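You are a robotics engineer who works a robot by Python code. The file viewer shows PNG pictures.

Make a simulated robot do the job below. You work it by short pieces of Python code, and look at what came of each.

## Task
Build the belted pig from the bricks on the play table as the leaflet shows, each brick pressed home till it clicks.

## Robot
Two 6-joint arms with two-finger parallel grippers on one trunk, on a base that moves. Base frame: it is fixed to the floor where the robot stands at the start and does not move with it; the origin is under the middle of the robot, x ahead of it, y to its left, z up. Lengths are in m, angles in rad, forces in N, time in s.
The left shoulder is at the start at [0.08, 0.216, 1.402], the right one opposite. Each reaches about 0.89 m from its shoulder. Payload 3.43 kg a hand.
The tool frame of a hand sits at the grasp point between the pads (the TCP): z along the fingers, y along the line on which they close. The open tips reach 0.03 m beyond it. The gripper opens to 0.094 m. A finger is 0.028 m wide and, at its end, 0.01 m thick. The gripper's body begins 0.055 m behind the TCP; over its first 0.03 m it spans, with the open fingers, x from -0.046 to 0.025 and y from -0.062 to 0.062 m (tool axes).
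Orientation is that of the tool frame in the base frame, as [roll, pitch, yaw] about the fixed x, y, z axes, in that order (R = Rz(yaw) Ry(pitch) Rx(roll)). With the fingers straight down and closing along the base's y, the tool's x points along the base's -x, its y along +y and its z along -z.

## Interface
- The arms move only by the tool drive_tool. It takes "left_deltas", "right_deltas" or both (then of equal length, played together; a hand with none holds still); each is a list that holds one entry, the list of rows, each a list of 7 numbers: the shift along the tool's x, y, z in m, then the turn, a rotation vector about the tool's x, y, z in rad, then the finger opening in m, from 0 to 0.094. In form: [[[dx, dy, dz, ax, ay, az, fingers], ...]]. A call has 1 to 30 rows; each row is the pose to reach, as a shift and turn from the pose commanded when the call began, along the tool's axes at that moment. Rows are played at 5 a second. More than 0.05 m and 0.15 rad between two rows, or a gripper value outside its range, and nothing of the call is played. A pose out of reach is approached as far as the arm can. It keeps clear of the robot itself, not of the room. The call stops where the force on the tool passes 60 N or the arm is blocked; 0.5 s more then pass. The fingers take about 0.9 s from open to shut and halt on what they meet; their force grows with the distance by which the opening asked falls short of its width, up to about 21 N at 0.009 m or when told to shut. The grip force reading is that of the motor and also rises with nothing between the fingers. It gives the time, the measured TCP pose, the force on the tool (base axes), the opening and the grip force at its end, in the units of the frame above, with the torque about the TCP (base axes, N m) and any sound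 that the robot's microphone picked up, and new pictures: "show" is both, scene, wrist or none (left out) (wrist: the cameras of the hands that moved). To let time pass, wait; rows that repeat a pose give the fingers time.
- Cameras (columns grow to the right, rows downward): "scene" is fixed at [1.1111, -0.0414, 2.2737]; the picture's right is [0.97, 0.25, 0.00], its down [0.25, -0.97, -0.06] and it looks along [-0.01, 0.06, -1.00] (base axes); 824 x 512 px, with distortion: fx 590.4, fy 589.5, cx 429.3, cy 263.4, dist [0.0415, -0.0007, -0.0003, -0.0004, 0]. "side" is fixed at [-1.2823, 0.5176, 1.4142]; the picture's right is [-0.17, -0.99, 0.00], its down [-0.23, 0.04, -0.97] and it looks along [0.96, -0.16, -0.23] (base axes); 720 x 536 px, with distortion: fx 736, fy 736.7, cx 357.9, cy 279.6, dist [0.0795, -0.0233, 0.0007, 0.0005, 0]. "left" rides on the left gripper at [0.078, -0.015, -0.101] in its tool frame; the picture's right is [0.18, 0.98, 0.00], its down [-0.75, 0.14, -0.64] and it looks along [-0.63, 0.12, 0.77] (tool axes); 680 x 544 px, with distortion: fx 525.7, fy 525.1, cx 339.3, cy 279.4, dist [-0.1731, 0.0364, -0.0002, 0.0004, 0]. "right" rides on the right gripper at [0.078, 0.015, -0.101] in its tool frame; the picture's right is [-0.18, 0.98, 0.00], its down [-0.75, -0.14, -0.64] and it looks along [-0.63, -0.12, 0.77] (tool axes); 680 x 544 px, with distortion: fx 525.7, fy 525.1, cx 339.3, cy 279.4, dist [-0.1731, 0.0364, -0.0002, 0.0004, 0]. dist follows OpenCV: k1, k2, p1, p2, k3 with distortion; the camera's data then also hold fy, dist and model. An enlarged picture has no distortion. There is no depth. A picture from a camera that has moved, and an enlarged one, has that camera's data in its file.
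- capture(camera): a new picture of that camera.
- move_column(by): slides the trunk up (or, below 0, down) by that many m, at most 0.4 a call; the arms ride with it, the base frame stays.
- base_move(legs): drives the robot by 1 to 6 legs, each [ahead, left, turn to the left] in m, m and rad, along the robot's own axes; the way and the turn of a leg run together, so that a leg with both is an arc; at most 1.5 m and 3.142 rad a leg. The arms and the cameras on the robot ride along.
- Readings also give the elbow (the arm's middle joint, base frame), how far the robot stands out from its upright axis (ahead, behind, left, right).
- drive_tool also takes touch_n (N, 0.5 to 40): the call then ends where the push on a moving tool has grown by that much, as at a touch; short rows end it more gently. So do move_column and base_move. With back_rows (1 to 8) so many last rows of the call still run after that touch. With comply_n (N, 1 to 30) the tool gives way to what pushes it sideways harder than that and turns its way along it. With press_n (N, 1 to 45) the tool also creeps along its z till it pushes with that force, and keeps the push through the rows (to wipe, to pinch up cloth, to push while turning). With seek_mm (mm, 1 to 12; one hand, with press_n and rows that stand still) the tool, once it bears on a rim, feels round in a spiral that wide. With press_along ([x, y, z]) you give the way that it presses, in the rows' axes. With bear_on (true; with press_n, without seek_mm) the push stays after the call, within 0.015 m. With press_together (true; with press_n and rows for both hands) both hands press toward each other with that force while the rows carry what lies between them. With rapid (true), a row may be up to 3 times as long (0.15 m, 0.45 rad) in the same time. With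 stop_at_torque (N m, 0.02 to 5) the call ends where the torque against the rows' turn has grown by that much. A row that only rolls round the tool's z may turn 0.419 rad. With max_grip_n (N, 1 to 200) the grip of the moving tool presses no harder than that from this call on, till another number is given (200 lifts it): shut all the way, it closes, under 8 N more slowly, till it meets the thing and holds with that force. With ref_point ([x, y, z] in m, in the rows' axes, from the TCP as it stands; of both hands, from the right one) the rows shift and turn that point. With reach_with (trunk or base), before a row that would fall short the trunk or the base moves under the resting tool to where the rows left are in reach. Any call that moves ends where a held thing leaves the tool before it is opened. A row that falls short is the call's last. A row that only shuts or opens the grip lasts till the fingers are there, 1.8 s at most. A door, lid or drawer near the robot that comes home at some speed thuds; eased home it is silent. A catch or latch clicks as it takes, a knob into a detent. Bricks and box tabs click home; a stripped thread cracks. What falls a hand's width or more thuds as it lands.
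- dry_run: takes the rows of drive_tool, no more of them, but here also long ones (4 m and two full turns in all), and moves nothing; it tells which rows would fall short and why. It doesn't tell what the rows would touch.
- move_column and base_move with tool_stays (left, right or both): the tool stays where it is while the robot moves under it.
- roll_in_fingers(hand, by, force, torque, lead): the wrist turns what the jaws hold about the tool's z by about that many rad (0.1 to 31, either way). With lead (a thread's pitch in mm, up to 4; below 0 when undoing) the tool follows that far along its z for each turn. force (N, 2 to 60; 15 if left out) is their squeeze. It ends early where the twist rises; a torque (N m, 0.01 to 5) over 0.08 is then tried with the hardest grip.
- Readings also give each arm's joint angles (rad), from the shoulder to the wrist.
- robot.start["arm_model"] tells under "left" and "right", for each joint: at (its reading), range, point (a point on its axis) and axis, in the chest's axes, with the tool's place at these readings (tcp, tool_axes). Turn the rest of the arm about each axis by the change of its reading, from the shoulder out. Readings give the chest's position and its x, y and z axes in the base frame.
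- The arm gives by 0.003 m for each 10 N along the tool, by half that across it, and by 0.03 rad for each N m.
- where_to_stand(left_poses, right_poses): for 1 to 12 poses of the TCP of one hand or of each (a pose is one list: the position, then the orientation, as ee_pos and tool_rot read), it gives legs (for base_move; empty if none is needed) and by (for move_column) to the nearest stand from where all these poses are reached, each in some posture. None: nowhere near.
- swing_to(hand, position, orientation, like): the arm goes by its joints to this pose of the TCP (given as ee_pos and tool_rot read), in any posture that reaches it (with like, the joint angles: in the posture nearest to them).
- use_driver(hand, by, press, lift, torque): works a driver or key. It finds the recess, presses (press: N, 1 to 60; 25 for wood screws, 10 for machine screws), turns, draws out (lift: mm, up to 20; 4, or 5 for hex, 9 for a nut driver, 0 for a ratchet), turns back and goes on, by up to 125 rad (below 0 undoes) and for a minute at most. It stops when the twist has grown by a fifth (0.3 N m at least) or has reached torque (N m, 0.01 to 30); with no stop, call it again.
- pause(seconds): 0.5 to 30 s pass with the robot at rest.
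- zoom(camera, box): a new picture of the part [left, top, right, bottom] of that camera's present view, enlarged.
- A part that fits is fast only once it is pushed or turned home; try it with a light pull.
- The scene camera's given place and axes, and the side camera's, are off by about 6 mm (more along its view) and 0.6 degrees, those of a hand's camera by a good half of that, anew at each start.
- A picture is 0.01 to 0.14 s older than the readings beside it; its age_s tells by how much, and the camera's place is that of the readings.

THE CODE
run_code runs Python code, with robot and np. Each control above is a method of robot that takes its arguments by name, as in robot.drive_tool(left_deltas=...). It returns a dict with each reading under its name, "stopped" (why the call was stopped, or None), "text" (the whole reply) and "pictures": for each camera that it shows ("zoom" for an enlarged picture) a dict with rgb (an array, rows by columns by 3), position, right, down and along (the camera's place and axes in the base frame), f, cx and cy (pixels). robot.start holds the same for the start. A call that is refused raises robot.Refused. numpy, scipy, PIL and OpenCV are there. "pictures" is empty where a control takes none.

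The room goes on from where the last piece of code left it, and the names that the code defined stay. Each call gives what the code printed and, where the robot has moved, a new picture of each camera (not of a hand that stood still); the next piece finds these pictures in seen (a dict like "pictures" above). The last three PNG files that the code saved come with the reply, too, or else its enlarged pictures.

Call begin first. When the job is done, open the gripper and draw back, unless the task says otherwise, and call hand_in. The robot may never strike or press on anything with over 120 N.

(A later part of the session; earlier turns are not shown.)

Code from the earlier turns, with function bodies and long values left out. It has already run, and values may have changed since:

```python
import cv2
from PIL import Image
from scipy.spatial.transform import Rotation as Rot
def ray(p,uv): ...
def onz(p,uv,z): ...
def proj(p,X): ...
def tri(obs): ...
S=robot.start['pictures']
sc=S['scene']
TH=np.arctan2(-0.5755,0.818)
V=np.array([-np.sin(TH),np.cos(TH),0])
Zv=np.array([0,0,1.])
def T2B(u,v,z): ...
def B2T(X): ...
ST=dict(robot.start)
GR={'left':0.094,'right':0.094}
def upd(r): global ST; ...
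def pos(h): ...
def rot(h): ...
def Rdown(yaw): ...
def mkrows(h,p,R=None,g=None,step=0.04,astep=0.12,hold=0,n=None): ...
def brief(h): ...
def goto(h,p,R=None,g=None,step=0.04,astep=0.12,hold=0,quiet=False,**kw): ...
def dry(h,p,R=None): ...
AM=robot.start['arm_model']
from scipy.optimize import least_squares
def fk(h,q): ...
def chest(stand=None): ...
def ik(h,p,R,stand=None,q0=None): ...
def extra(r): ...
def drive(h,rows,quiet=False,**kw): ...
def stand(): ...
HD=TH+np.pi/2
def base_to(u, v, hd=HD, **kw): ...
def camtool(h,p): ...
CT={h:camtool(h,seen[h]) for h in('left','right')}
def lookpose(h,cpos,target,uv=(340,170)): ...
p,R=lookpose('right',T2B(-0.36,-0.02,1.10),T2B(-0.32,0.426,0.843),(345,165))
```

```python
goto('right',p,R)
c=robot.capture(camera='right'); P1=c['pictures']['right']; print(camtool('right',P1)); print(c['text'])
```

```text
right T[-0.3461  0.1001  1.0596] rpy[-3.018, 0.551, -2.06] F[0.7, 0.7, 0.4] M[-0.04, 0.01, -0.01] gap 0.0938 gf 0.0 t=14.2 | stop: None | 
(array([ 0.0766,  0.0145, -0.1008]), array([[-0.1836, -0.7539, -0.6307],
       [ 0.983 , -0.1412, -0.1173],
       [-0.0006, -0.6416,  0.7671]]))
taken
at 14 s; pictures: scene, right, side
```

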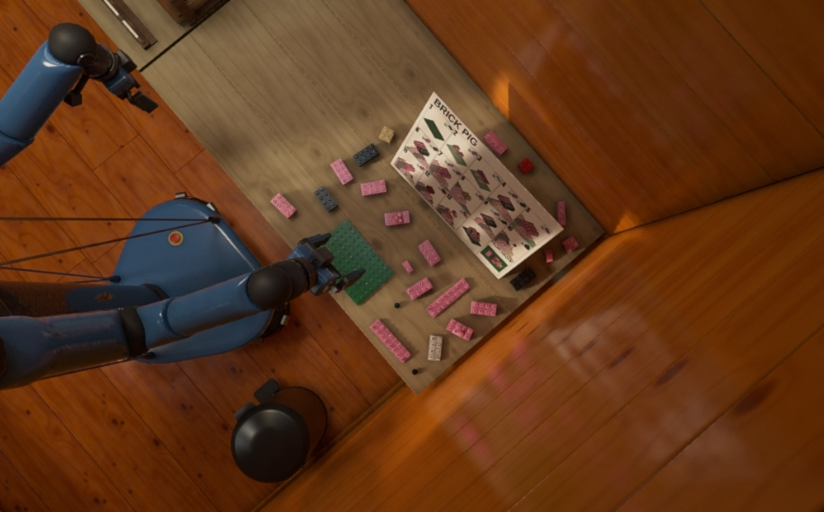

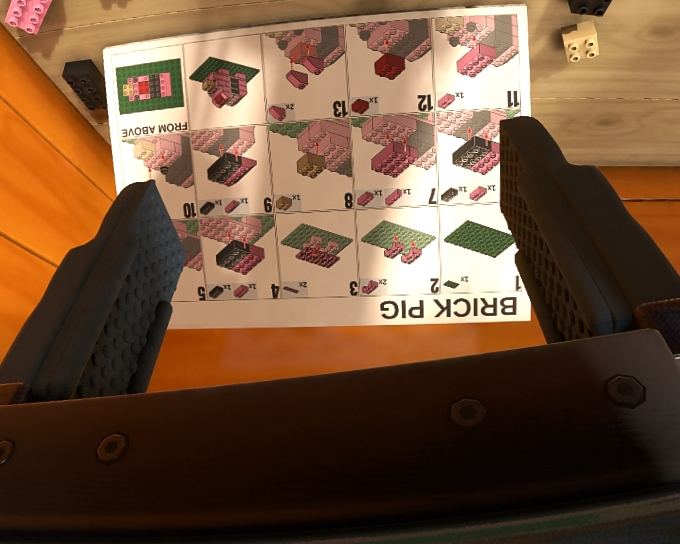

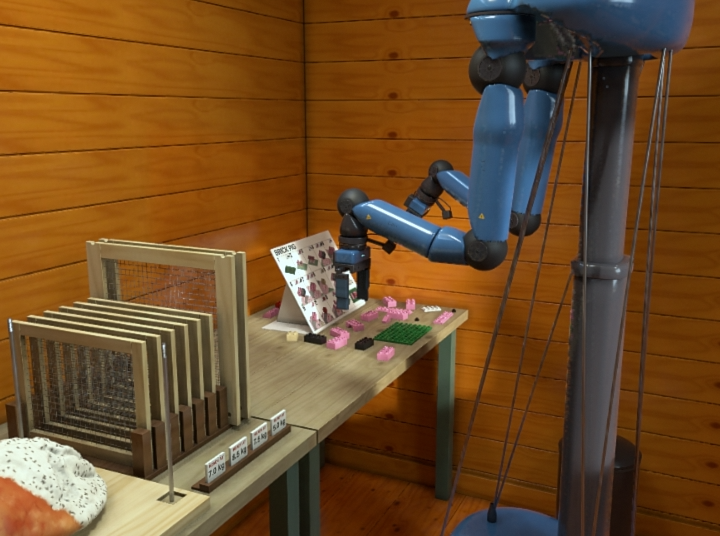

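```python
def zm(cam,box):
    return robot.zoom(camera=cam,box=[int(b) for b in box])['pictures']['zoom']
def save(a,name,rot180=False):
    if rot180:a=a[::-1,::-1]
    Image.fromarray(np.ascontiguousarray(a).astype(np.uint8)).save(name)
z2=zm('right',[340,200,450,305]);z3=zm('right',[265,200,375,305]);z4=zm('right',[185,200,295,305])
save(z2['rgb'],'a.png',True);save(z3['rgb'],'b.png',True);save(z4['rgb'],'c.png',True)
print(z2['rgb'].shape,z2['f'])
```

```text
(545, 680, 3) 2698.3
at 14 s; pictures: a.png, b.png, c.png
```

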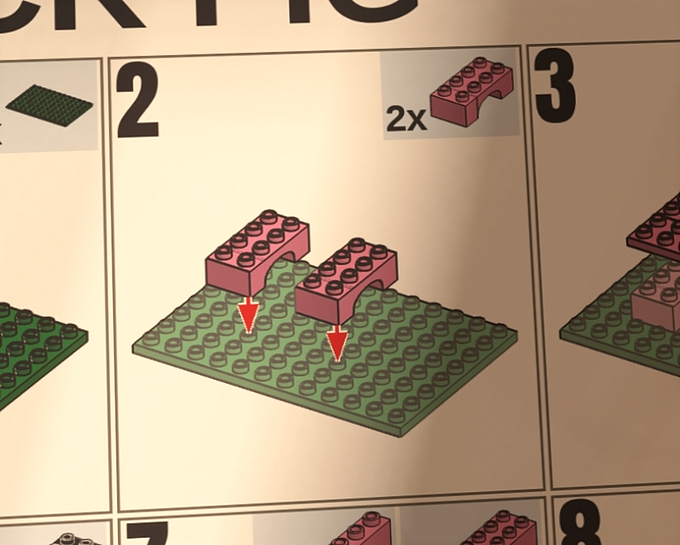

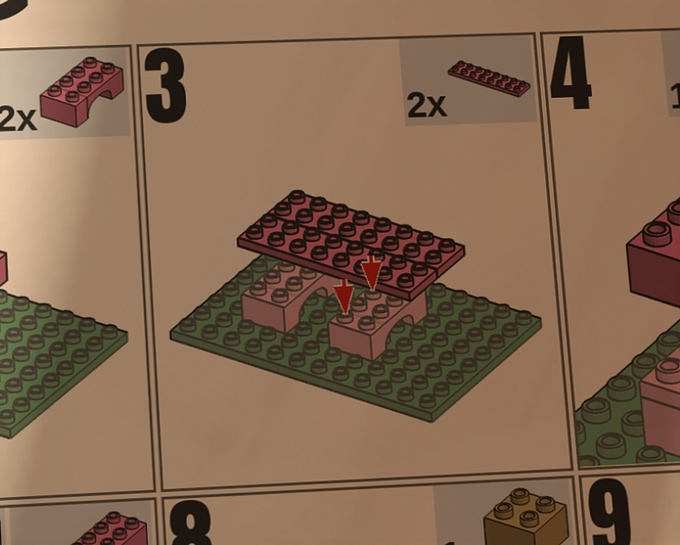

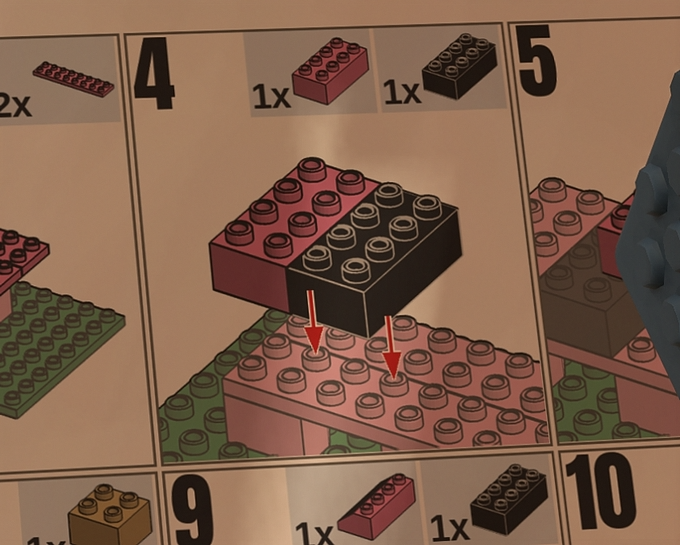

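```python
Lbl,e1=tri([(sc,(390,163)),(P1,(527,5)),(S['side'],(314,334))])
Lbr,e2=tri([(sc,(498,279)),(P1,(103,48)),(S['side'],(367,301))])
Ltl,e3=tri([(sc,(433,93)),(P1,(531,321)),(S['side'],(270,249))])
print(B2T(Lbl),B2T(Lbr),B2T(Ltl),e1,e2,e3)
ex=(Lbr-Lbl);ex[2]=0;ex/=np.linalg.norm(ex);ey=(Ltl-Lbl);ey-=ex*(ey@ex);ey/=np.linalg.norm(ey);en=np.cross(ex,ey)
def onplane(p,uv):
    r=ray(p,uv);t=((Lbl-p['position'])@en)/(r@en);X=p['position']+r*t[:,None]-Lbl
    return np.stack([X@ex,X@ey],1)
print(onplane(P1,[(527,5),(103,48),(531,321),(518,14),(433,18),(349,24),(263,33),(184,43),(110,55),(436,113),(437,204),(438,293)]))
def rectleaf(cam,P,x0,x1,y0,y1,ppm=9000,gam=True):
    cs=np.array([Lbl+a*ex+b*ey for a in(x0,x1) for b in(y0,y1)])
    uv=proj(P,cs);box=[max(0,uv[:,0].min()-3),max(0,uv[:,1].min()-3),min(680,uv[:,0].max()+3),min(544,uv[:,1].max()+3)]
    z=zm(cam,box)
    W,H=int((x1-x0)*ppm),int((y1-y0)*ppm)
    xs,ys=np.meshgrid(x0+np.arange(W)/ppm,y1-np.arange(H)/ppm)
    X=Lbl+xs[...,None]*ex+ys[...,None]*ey-z['position']
    d=X@z['along'];mu=(X@z['right'])/d*z['f']+z['cx'];mv=(X@z['down'])/d*z['f']+z['cy']
    im=cv2.remap(z['rgb'],mu.astype(np.float32),mv.astype(np.float32),cv2.INTER_CUBIC)
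    if gam:
        im=im.astype(float); w=np.percentile(im.reshape(-1,3),92,axis=0); im=np.clip(im/w,0,1)**0.8*255
    return im.astype(np.uint8)
```

```text
[-0.5045  0.3475  0.7152] [-0.0845  0.3578  0.722 ] [-0.5074  0.4968  0.9782] [np.float64(0.00928794076353568), np.float64(0.010027902357827802), np.float64(0.0034439593731921967)] [np.float64(0.00579221252819557), np.float64(0.009537165278063597), np.float64(0.005635531675593589)] [np.float64(0.007828663113219114), np.float64(0.010057587928807846), np.float64(0.007224276815684365)]
[[0.0094 0.005 ]
 [0.432  0.0081]
 [0.0081 0.3092]
 [0.0183 0.0133]
 [0.0978 0.0139]
 [0.1767 0.0142]
 [0.2602 0.015 ]
 [0.3416 0.0154]
 [0.4244 0.0165]
 [0.0989 0.103 ]
 [0.1006 0.1892]
 [0.1014 0.2774]]
at 14 s; pictures: none, as the robot has not moved
```

```python
def panel(i,P=None,ppm=9000,m=0.003):
    P=P1 if P is None else P
    c=(i-1)%5;r=2-(i-1)//5
    x0=0.018+0.081*c;y0=0.014+0.088*r
    return rectleaf('right',P,x0-m,x0+0.081+m,y0-m,y0+0.088+m,ppm)
PAN={}
for i in (6,7,8,9,11,12,13,14,15,2,3,4): PAN[i]=panel(i)
for i in (6,7,8): save(PAN[i],f'p{i}.png')
```

```text
at 14 s; pictures: p6.png, p7.png, p8.png
```

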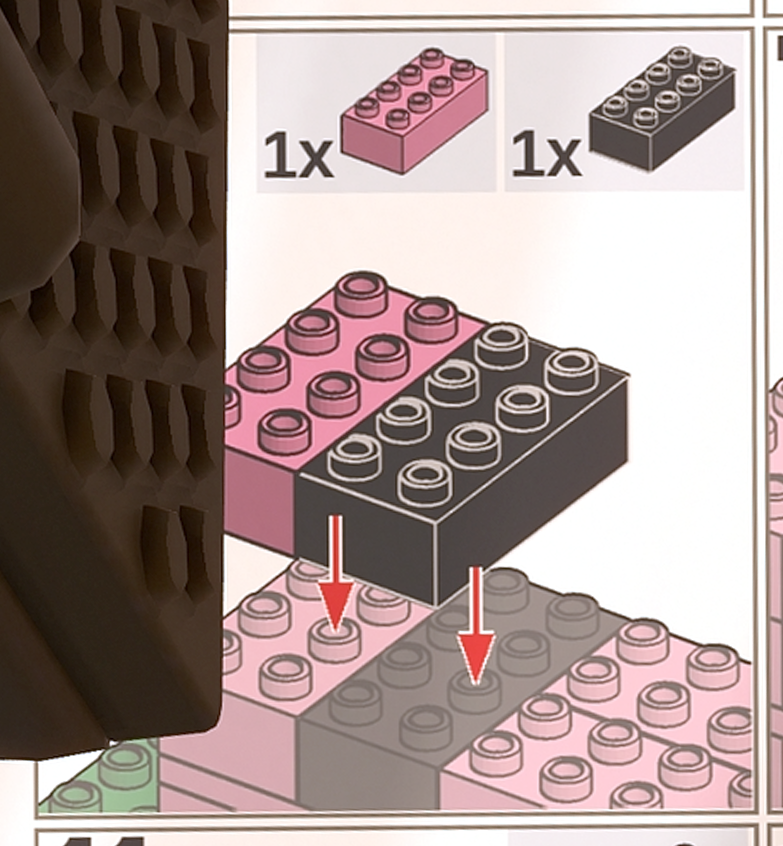

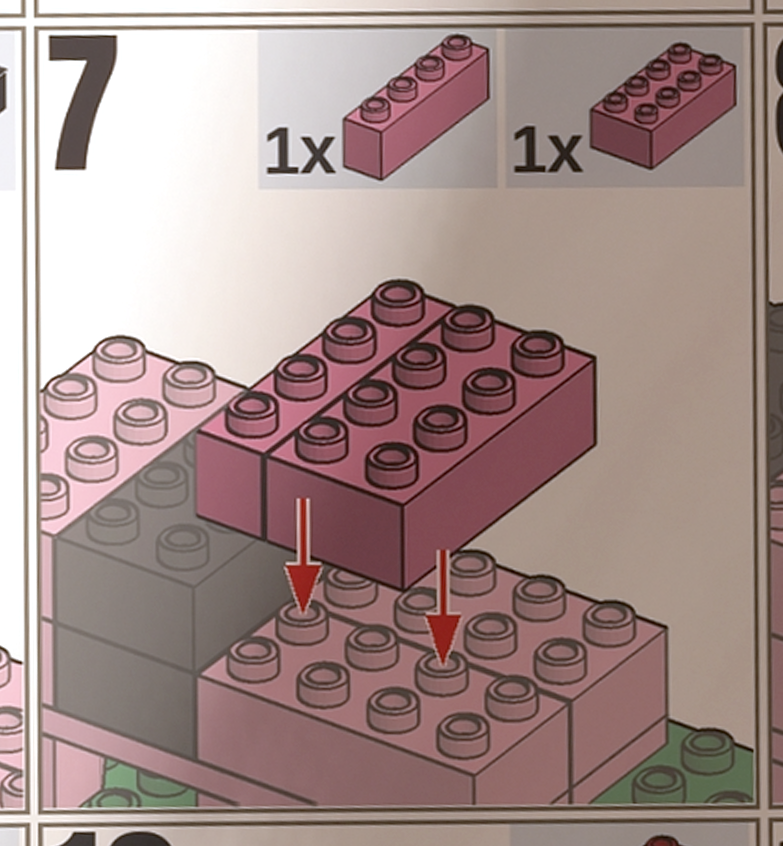

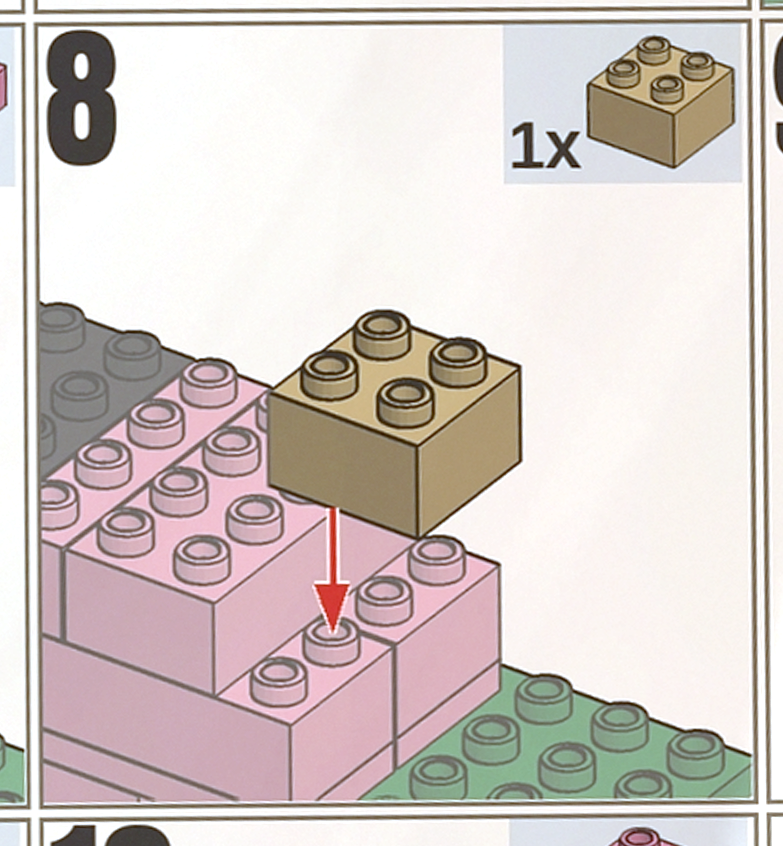

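```python
for i in (9,11,12): save(PAN[i],f'p{i}.png')
```

```text
at 14 s; pictures: p9.png, p11.png, p12.png
```

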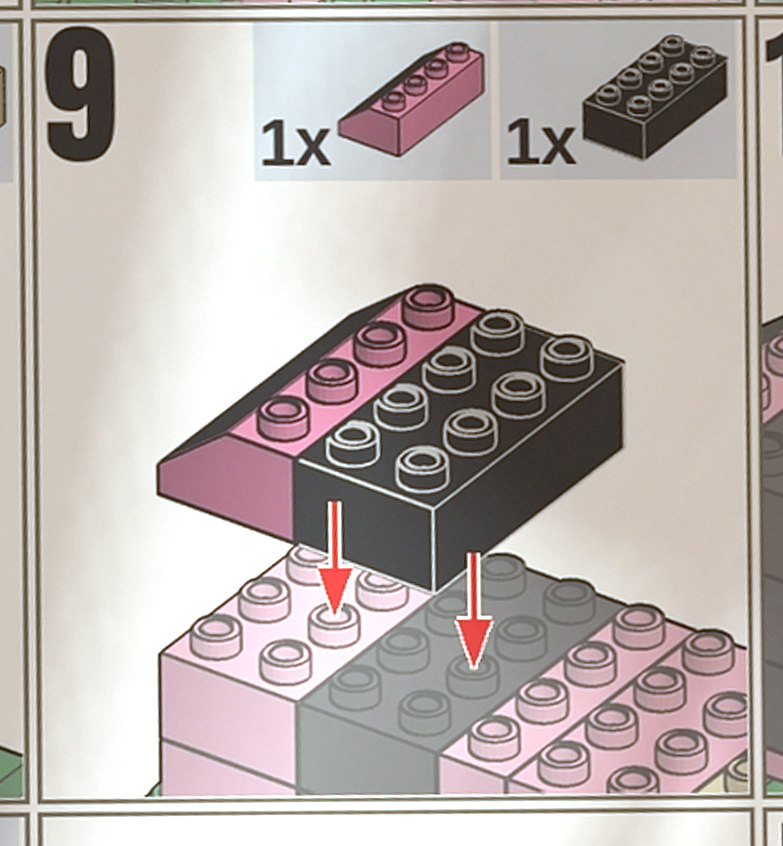

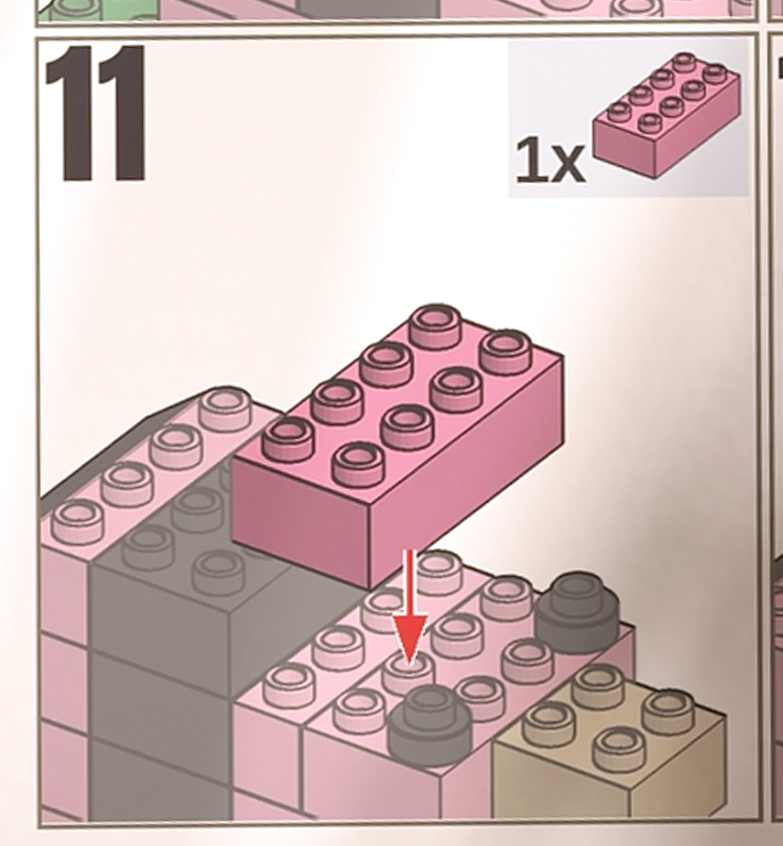

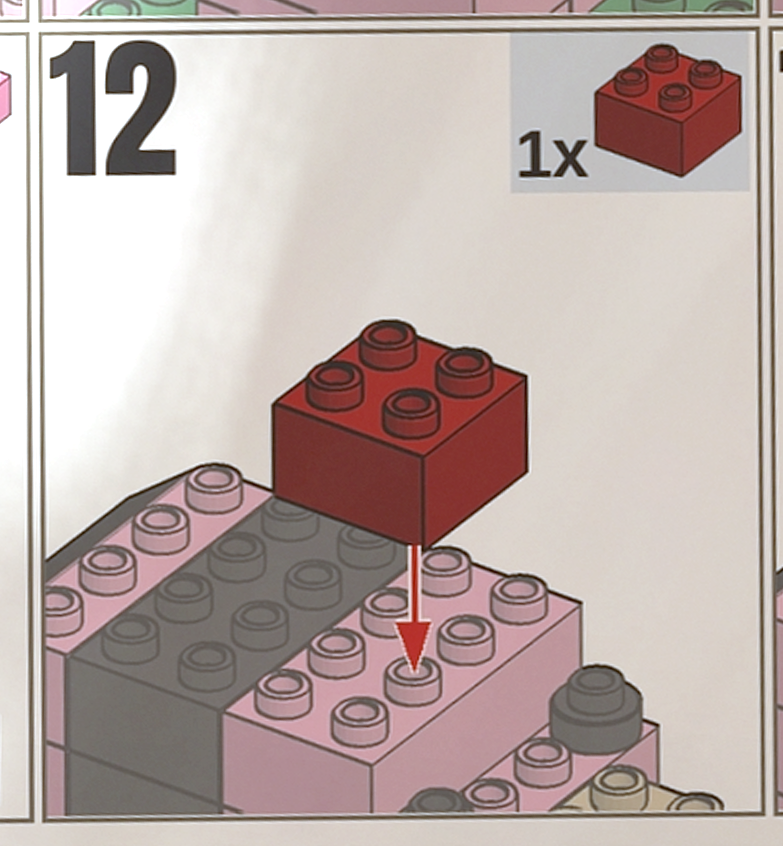

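```python
for i in (13,14,15): save(PAN[i],f'p{i}.png')
```

```text
at 14 s; pictures: p13.png, p14.png, p15.png
```

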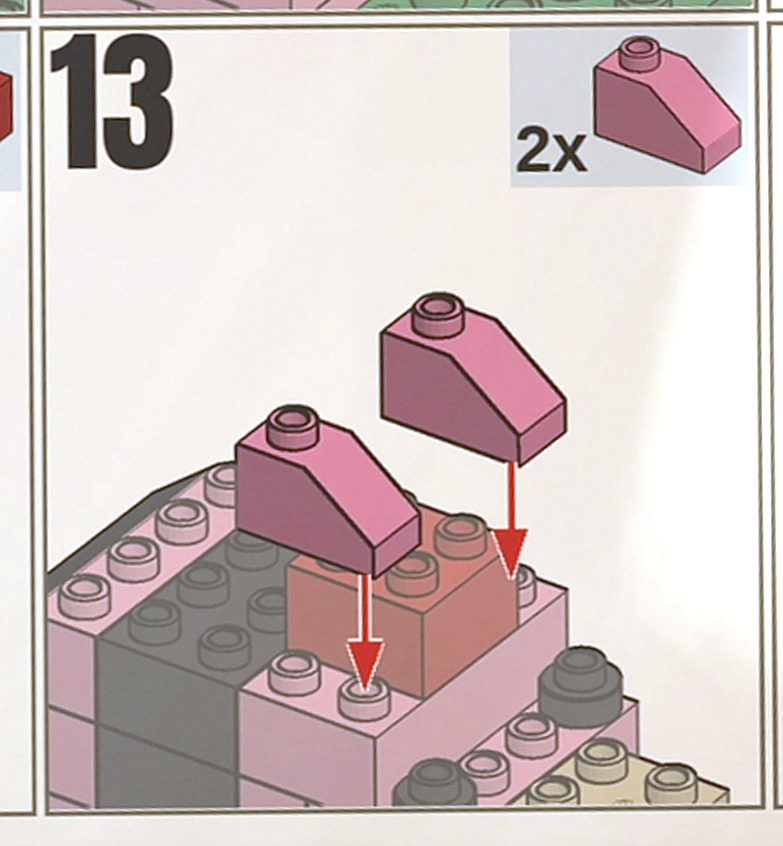

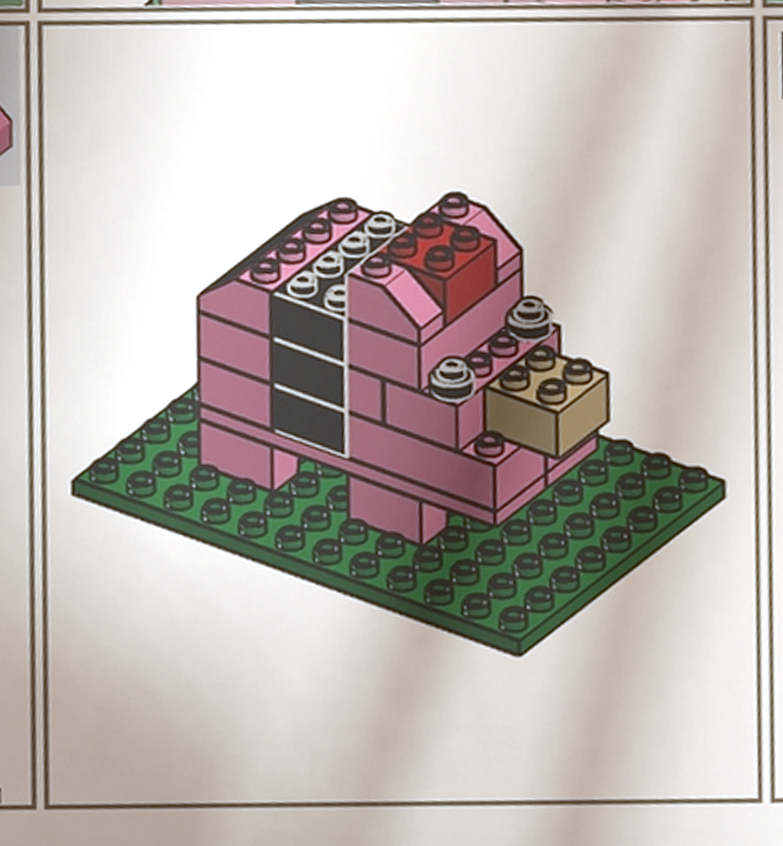

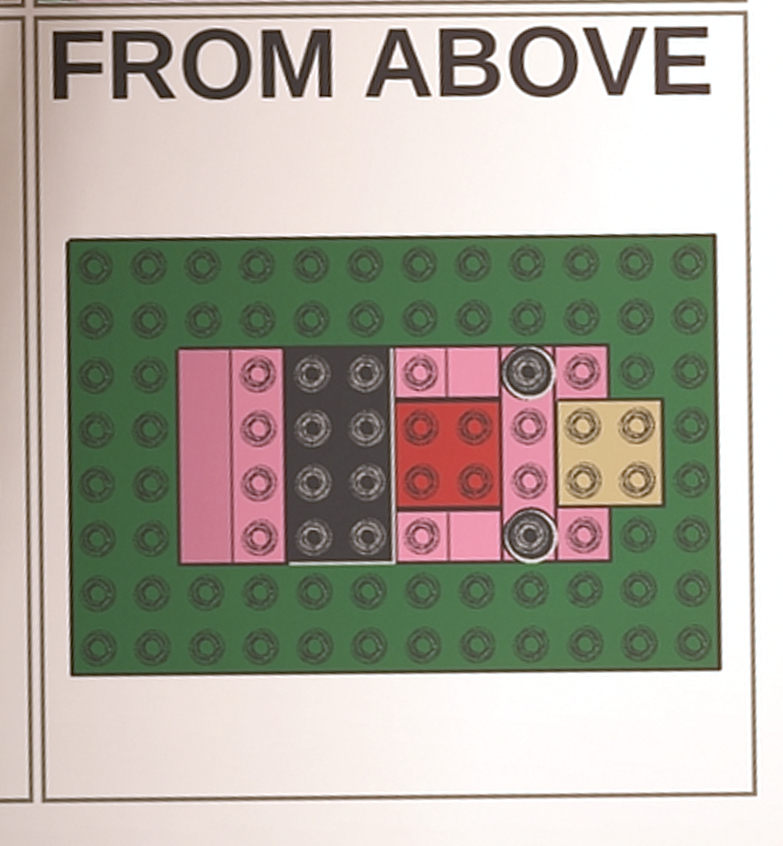

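```python
LOG=[]
def snap(h):
    P=robot.capture(camera=h)['pictures'][h]; return P
p,R=lookpose('right',T2B(-0.28,0.03,1.08),Lbl+0.37*ex+0.19*ey,(330,165))
print(ik('right',p,R)[:2])
goto('right',p,R)
P2=snap('right');print(camtool('right',P2))
print('cam-cmd',P2['position']-(p+R@np.array([0.078,0.015,-0.101])), 'ee-cmd',pos('right')-p)
for i in (5,10): PAN[i]=panel(i,P2); save(PAN[i],f'p{i}.png')
save(np.hstack([PAN[2],PAN[3]]),'p23.png')
```

```text
(array([ 0.5493,  0.1919,  0.    ,  1.7152,  0.1634, -1.2608, -0.4262]), np.float64(9.71177450689311e-10))
right T[-0.2409  0.1544  1.0488] rpy[-3.01, 0.656, -2.272] F[-0.6, 0.3, 0.1] M[0.03, 0.0, 0.01] gap 0.0938 gf 0.1 t=15.4 | stop: None | 
(array([ 0.0779,  0.0138, -0.1024]), array([[-0.1845, -0.7536, -0.6309],
       [ 0.9828, -0.1396, -0.1206],
       [ 0.0028, -0.6423,  0.7664]]))
cam-cmd [ 0.0019  0.0014 -0.0008] ee-cmd [ 0.0017  0.0028 -0.002 ]
at 15 s; pictures: scene, right, side, p5.png, p10.png, p23.png
```

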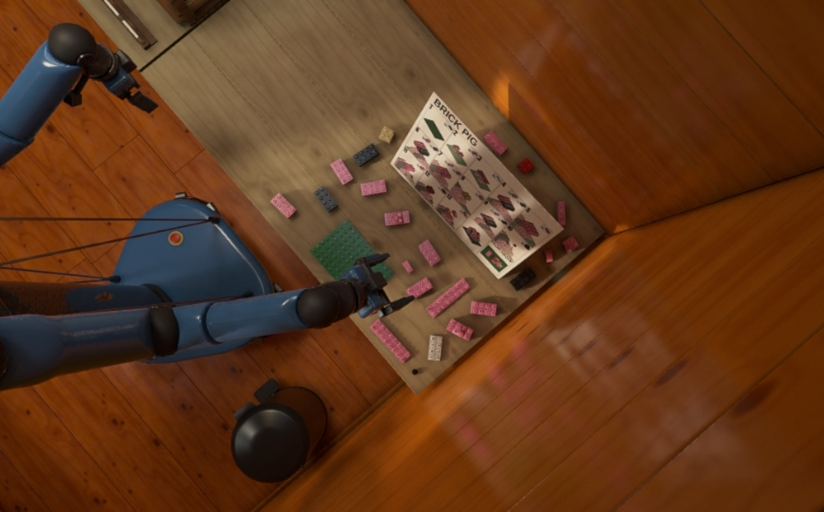

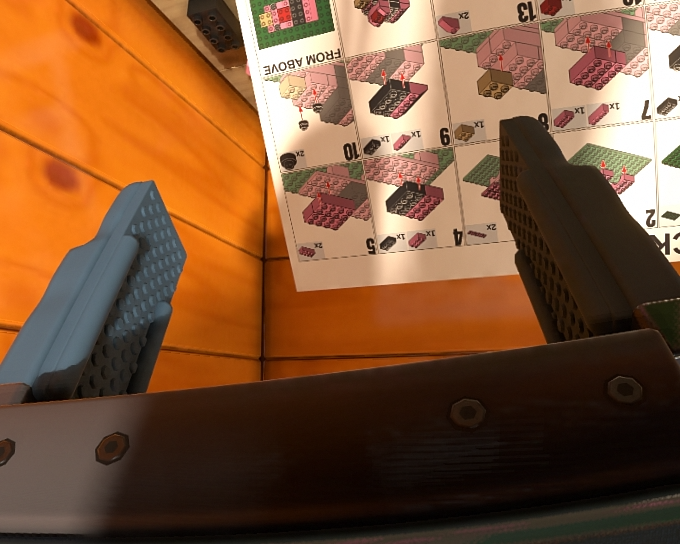

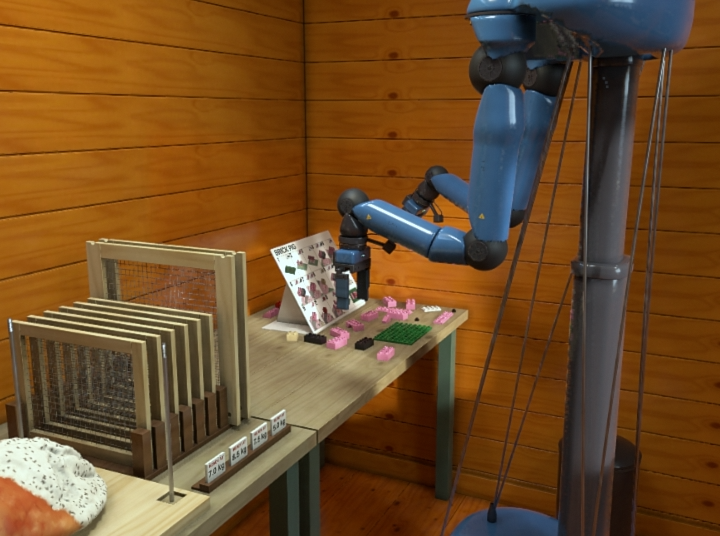

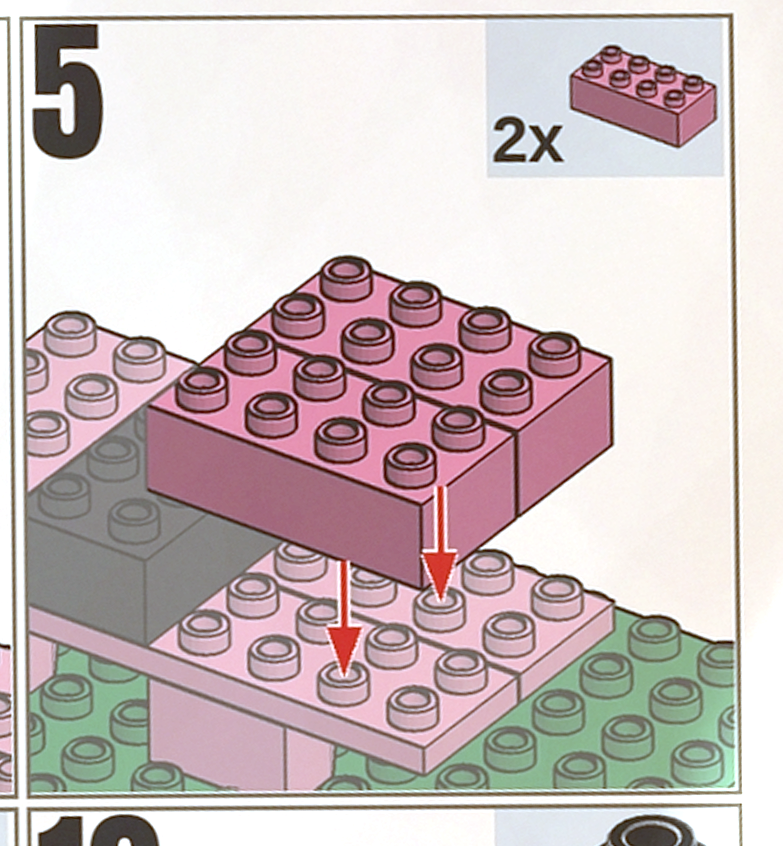

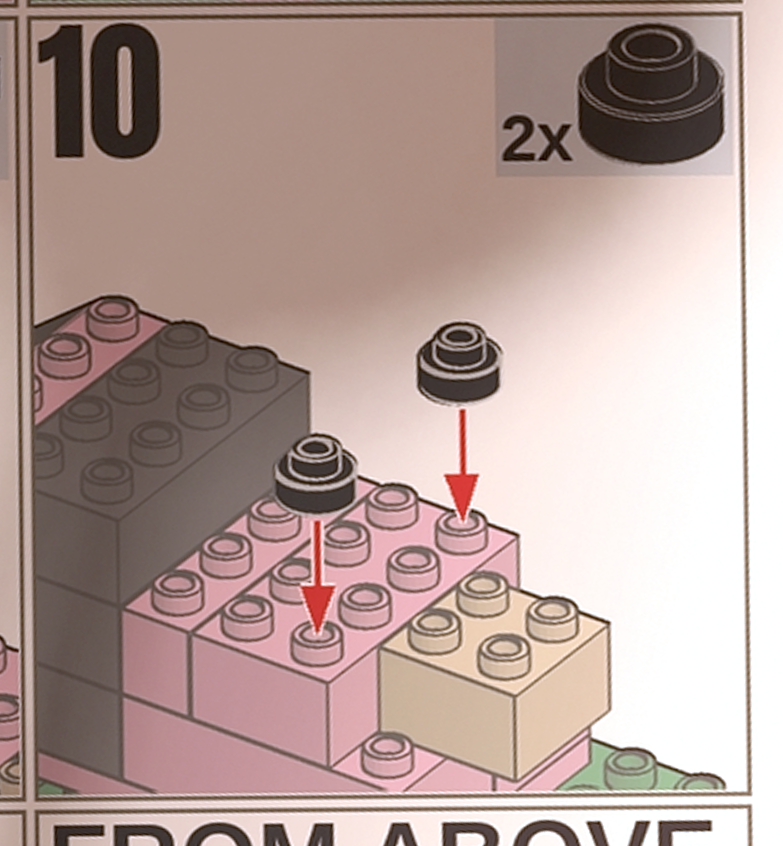

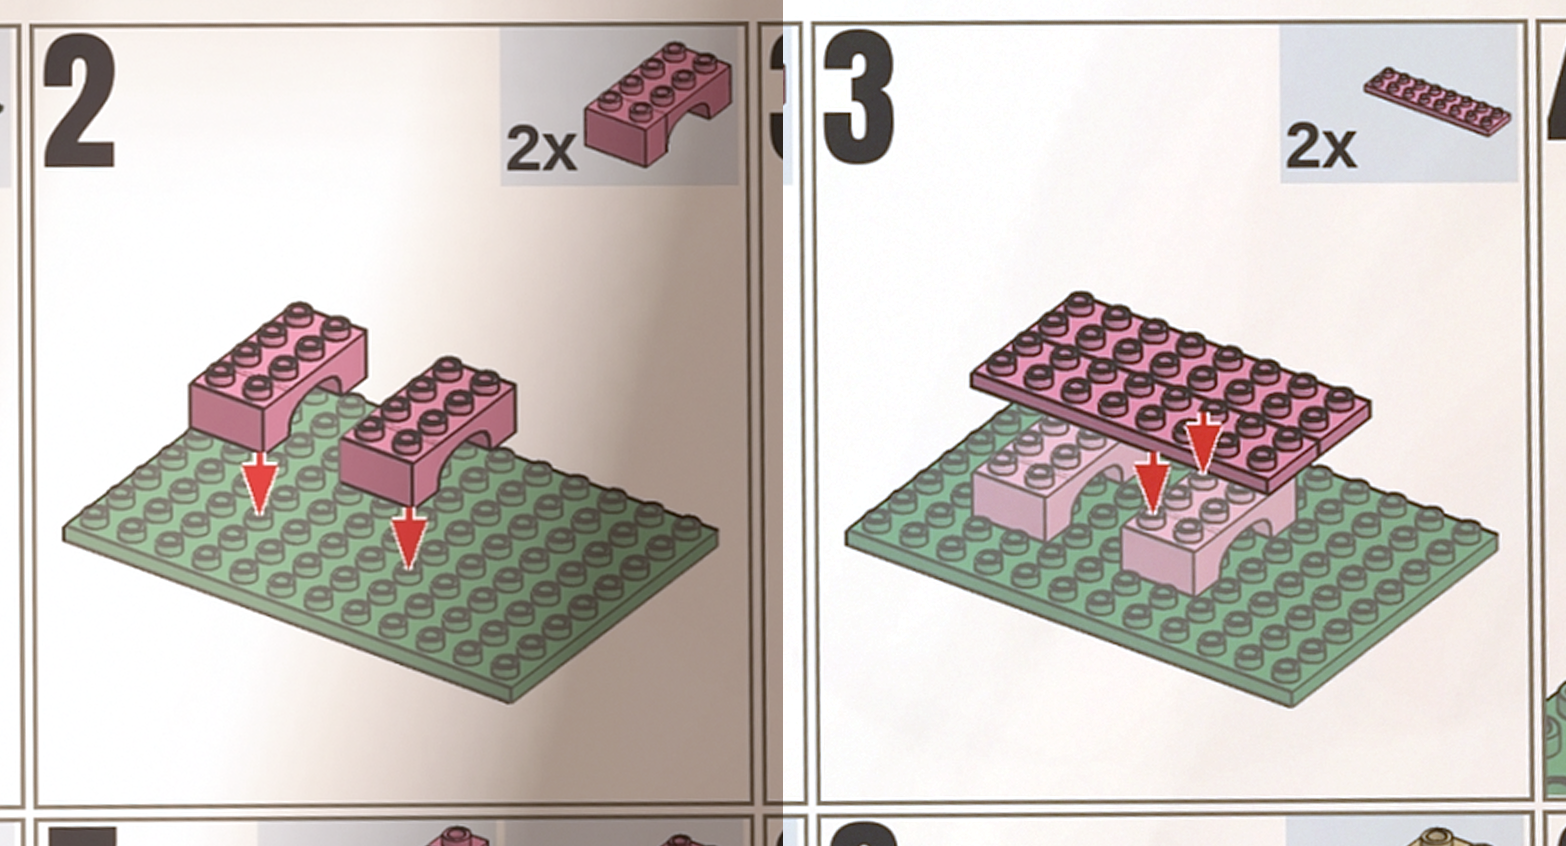

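```python
import time
PX={'p1':(283,206),'p2':(342,172),'p3':(373,188),'p4':(429,252),'p5':(419,289),'p6':(484,309),'a1':(397,218),'a2':(460,329),
'k1':(326,199),'k2':(366,155),'k3':(523,278),'tan':(386,134),'red':(526,166),'pink22':(571,244),'b14':(561,213),'s24':(496,143),'s1':(407,266),'s2':(549,257),
'r1':(397,305),'r2':(415,372),'l1':(391,341),'l2':(448,298),'white':(435,348)}
for k,v in PX.items(): print(k,B2T(onz(sc,v,0.73)[0]))
for n,v in [('back wall/table',(404,0)),('bw',(560,184)),('corner',(605,233)),('rw',(520,308))]: print(n,B2T(onz(sc,v,0.712)[0]))
t0=time.time()
a=zm('side',[255,270,345,345]);b=zm('scene',[470,110,630,300]);print(time.time()-t0)
```

```text
p1 [-0.6029  0.0519  0.73  ]
p2 [-0.5719  0.2279  0.73  ]
p3 [-0.4864  0.2625  0.73  ]
p4 [-0.2617  0.2647  0.73  ]
p5 [-0.2048  0.1818  0.73  ]
p6 [-0.0551  0.2767  0.73  ]
a1 [-0.3846  0.2591  0.73  ]
a2 [-0.0563  0.1953  0.73  ]
k1 [-0.5442  0.1496  0.73  ]
k2 [-0.5656  0.3054  0.73  ]
k3 [-0.0502  0.4071  0.73  ]
tan [-0.5742  0.382   0.73  ]
red [-0.2686  0.6075  0.73  ]
pink22 [-0.036  0.561  0.73 ]
b14 [-0.1145  0.5952  0.73  ]
s24 [-0.3667  0.5877  0.73  ]
s1 [-0.2711  0.197   0.73  ]
s2 [-0.0476  0.4949  0.73  ]
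r1 [-0.2103  0.1111  0.73  ]
r2 [-0.048   0.0345  0.73  ]
l1 [-0.1492  0.0389  0.73  ]
l2 [-0.1378  0.224   0.73  ]
white [-0.0613  0.114   0.73  ]
back wall/table [-0.8259  0.6582  0.712 ]
bw [-0.1743  0.6492  0.712 ]
corner [0.0018 0.6529 0.712 ]
rw [0.0058 0.3516 0.712 ]
2.1199514865875244
at 15 s; pictures: 048_zoom.png, 049_zoom.png
```

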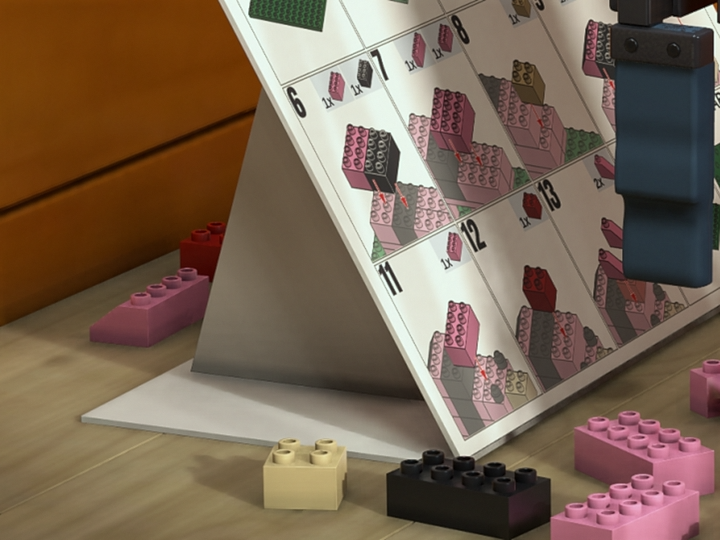

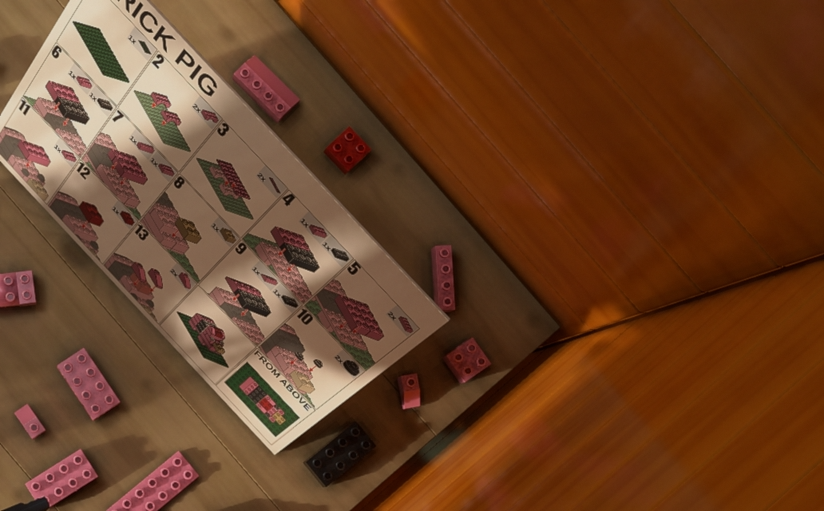

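```python
def Rtilt(yaw,tilt):
    # fingers leaning forward (toward look direction) by tilt
    R=Rdown(yaw); return R@Rot.from_rotvec([0,-tilt,0]).as_matrix()
print(Rtilt(HD,0.5)[:,2]@V)
c,Rc=chest()
pl=c+Rc@np.array([0.50,0.24,-0.27]);Rl=Rtilt(HD,1.1)
print(ik('left',pl,Rl)[:2]);print(dry('left',pl,Rl))
goto('left',pl,Rl)
goto('right',T2B(-0.50,-0.02,0.98),Rdown(HD))
base_to(-0.60,-0.29,HD)
upd(robot.move_column(by=-0.10));print(stand(),brief('right'))
```

```text
0.479425538604203
(array([ 0.0937, -0.1596,  0.    ,  2.4688,  0.0789, -1.2121, -0.0656]), np.float64(2.295598370575707e-10))
every row is in reach
left T[-0.9512  0.1004  1.2233] rpy[-3.135, 1.098, -2.181] F[-0.2, 0.1, 0.2] M[0.0, 0.0, 0.0] gap 0.094 gf 0.0 t=17.9 | stop: None | 
right T[-0.4989 -0.0217  0.9798] rpy[-3.138, 0.001, -2.192] F[0.1, 0.3, 0.3] M[0.0, 0.03, -0.03] gap 0.0938 gf 0.2 t=20.1 | stop: None | 
stand [-0.6013 -0.2931  0.964   1.4905] None 
[-0.6011 -0.2929  0.964   1.3905] right T[-0.389   0.0912  0.8798] rpy[-3.14, 0.002, -2.176] F[0.1, -0.3, 0.0] M[-0.02, 0.02, 0.02] gap 0.0938 gf 0.0 t=24.4
at 24 s; pictures: scene, right, left, side
```

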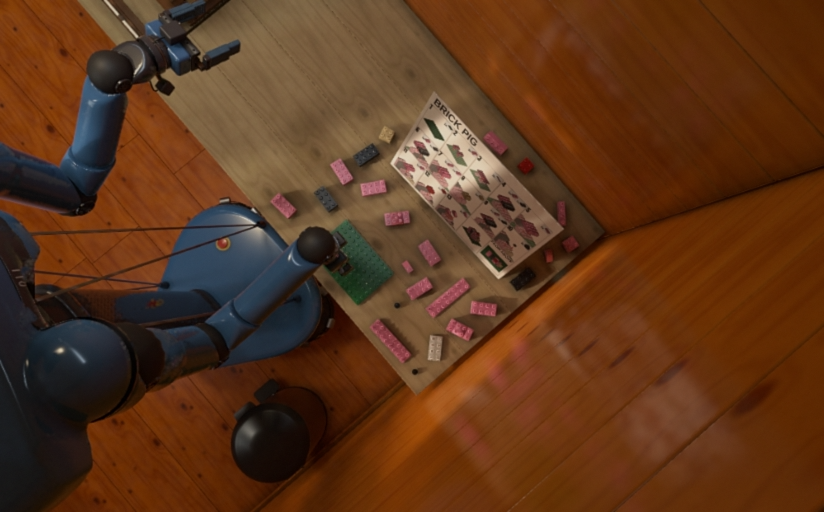

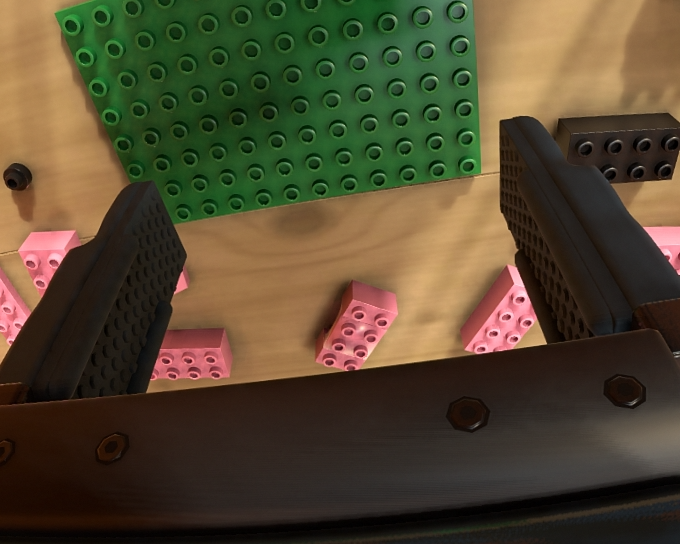

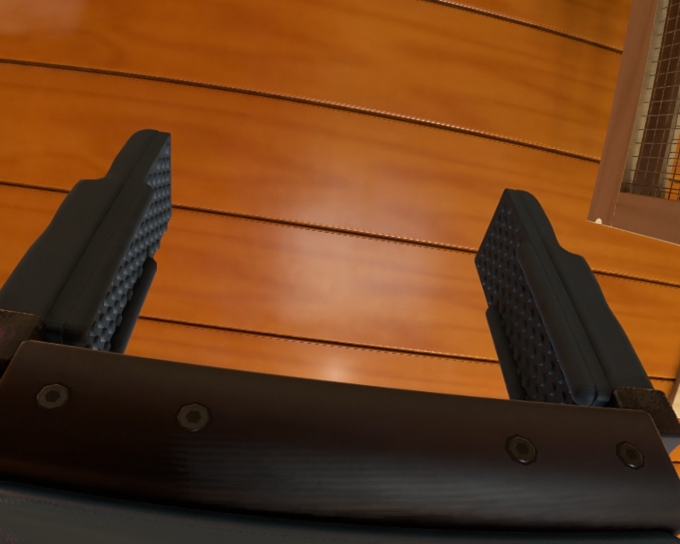

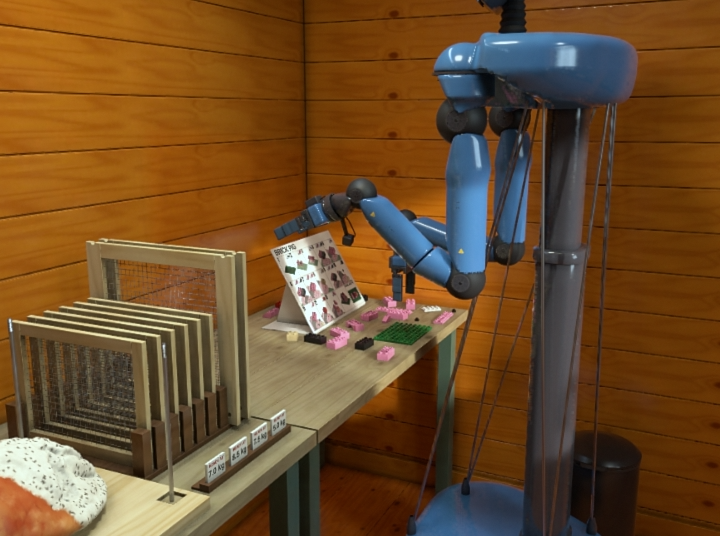

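```python
Pc=snap('right')
Z1=zm('right',[40,0,500,240]);Z2=zm('right',[360,100,530,236]);Z3=zm('right',[300,270,410,380])
print({k:v for k,v in Z1.items() if k!='rgb'},Z1['rgb'].shape)
```

```text
{'position': array([ 0.8197, -0.0473,  0.9803]), 'right': array([-0.7028,  0.7114, -0.0038]), 'down': array([0.5422, 0.5391, 0.6445]), 'along': array([ 0.4605,  0.4508, -0.7646]), 'f': 701.7, 'cx': 450.0, 'cy': 431.5, 'age_s': 0.025} (545, 680, 3)
at 24 s; pictures: 057_zoom.png, 058_zoom.png, 059_zoom.png
```

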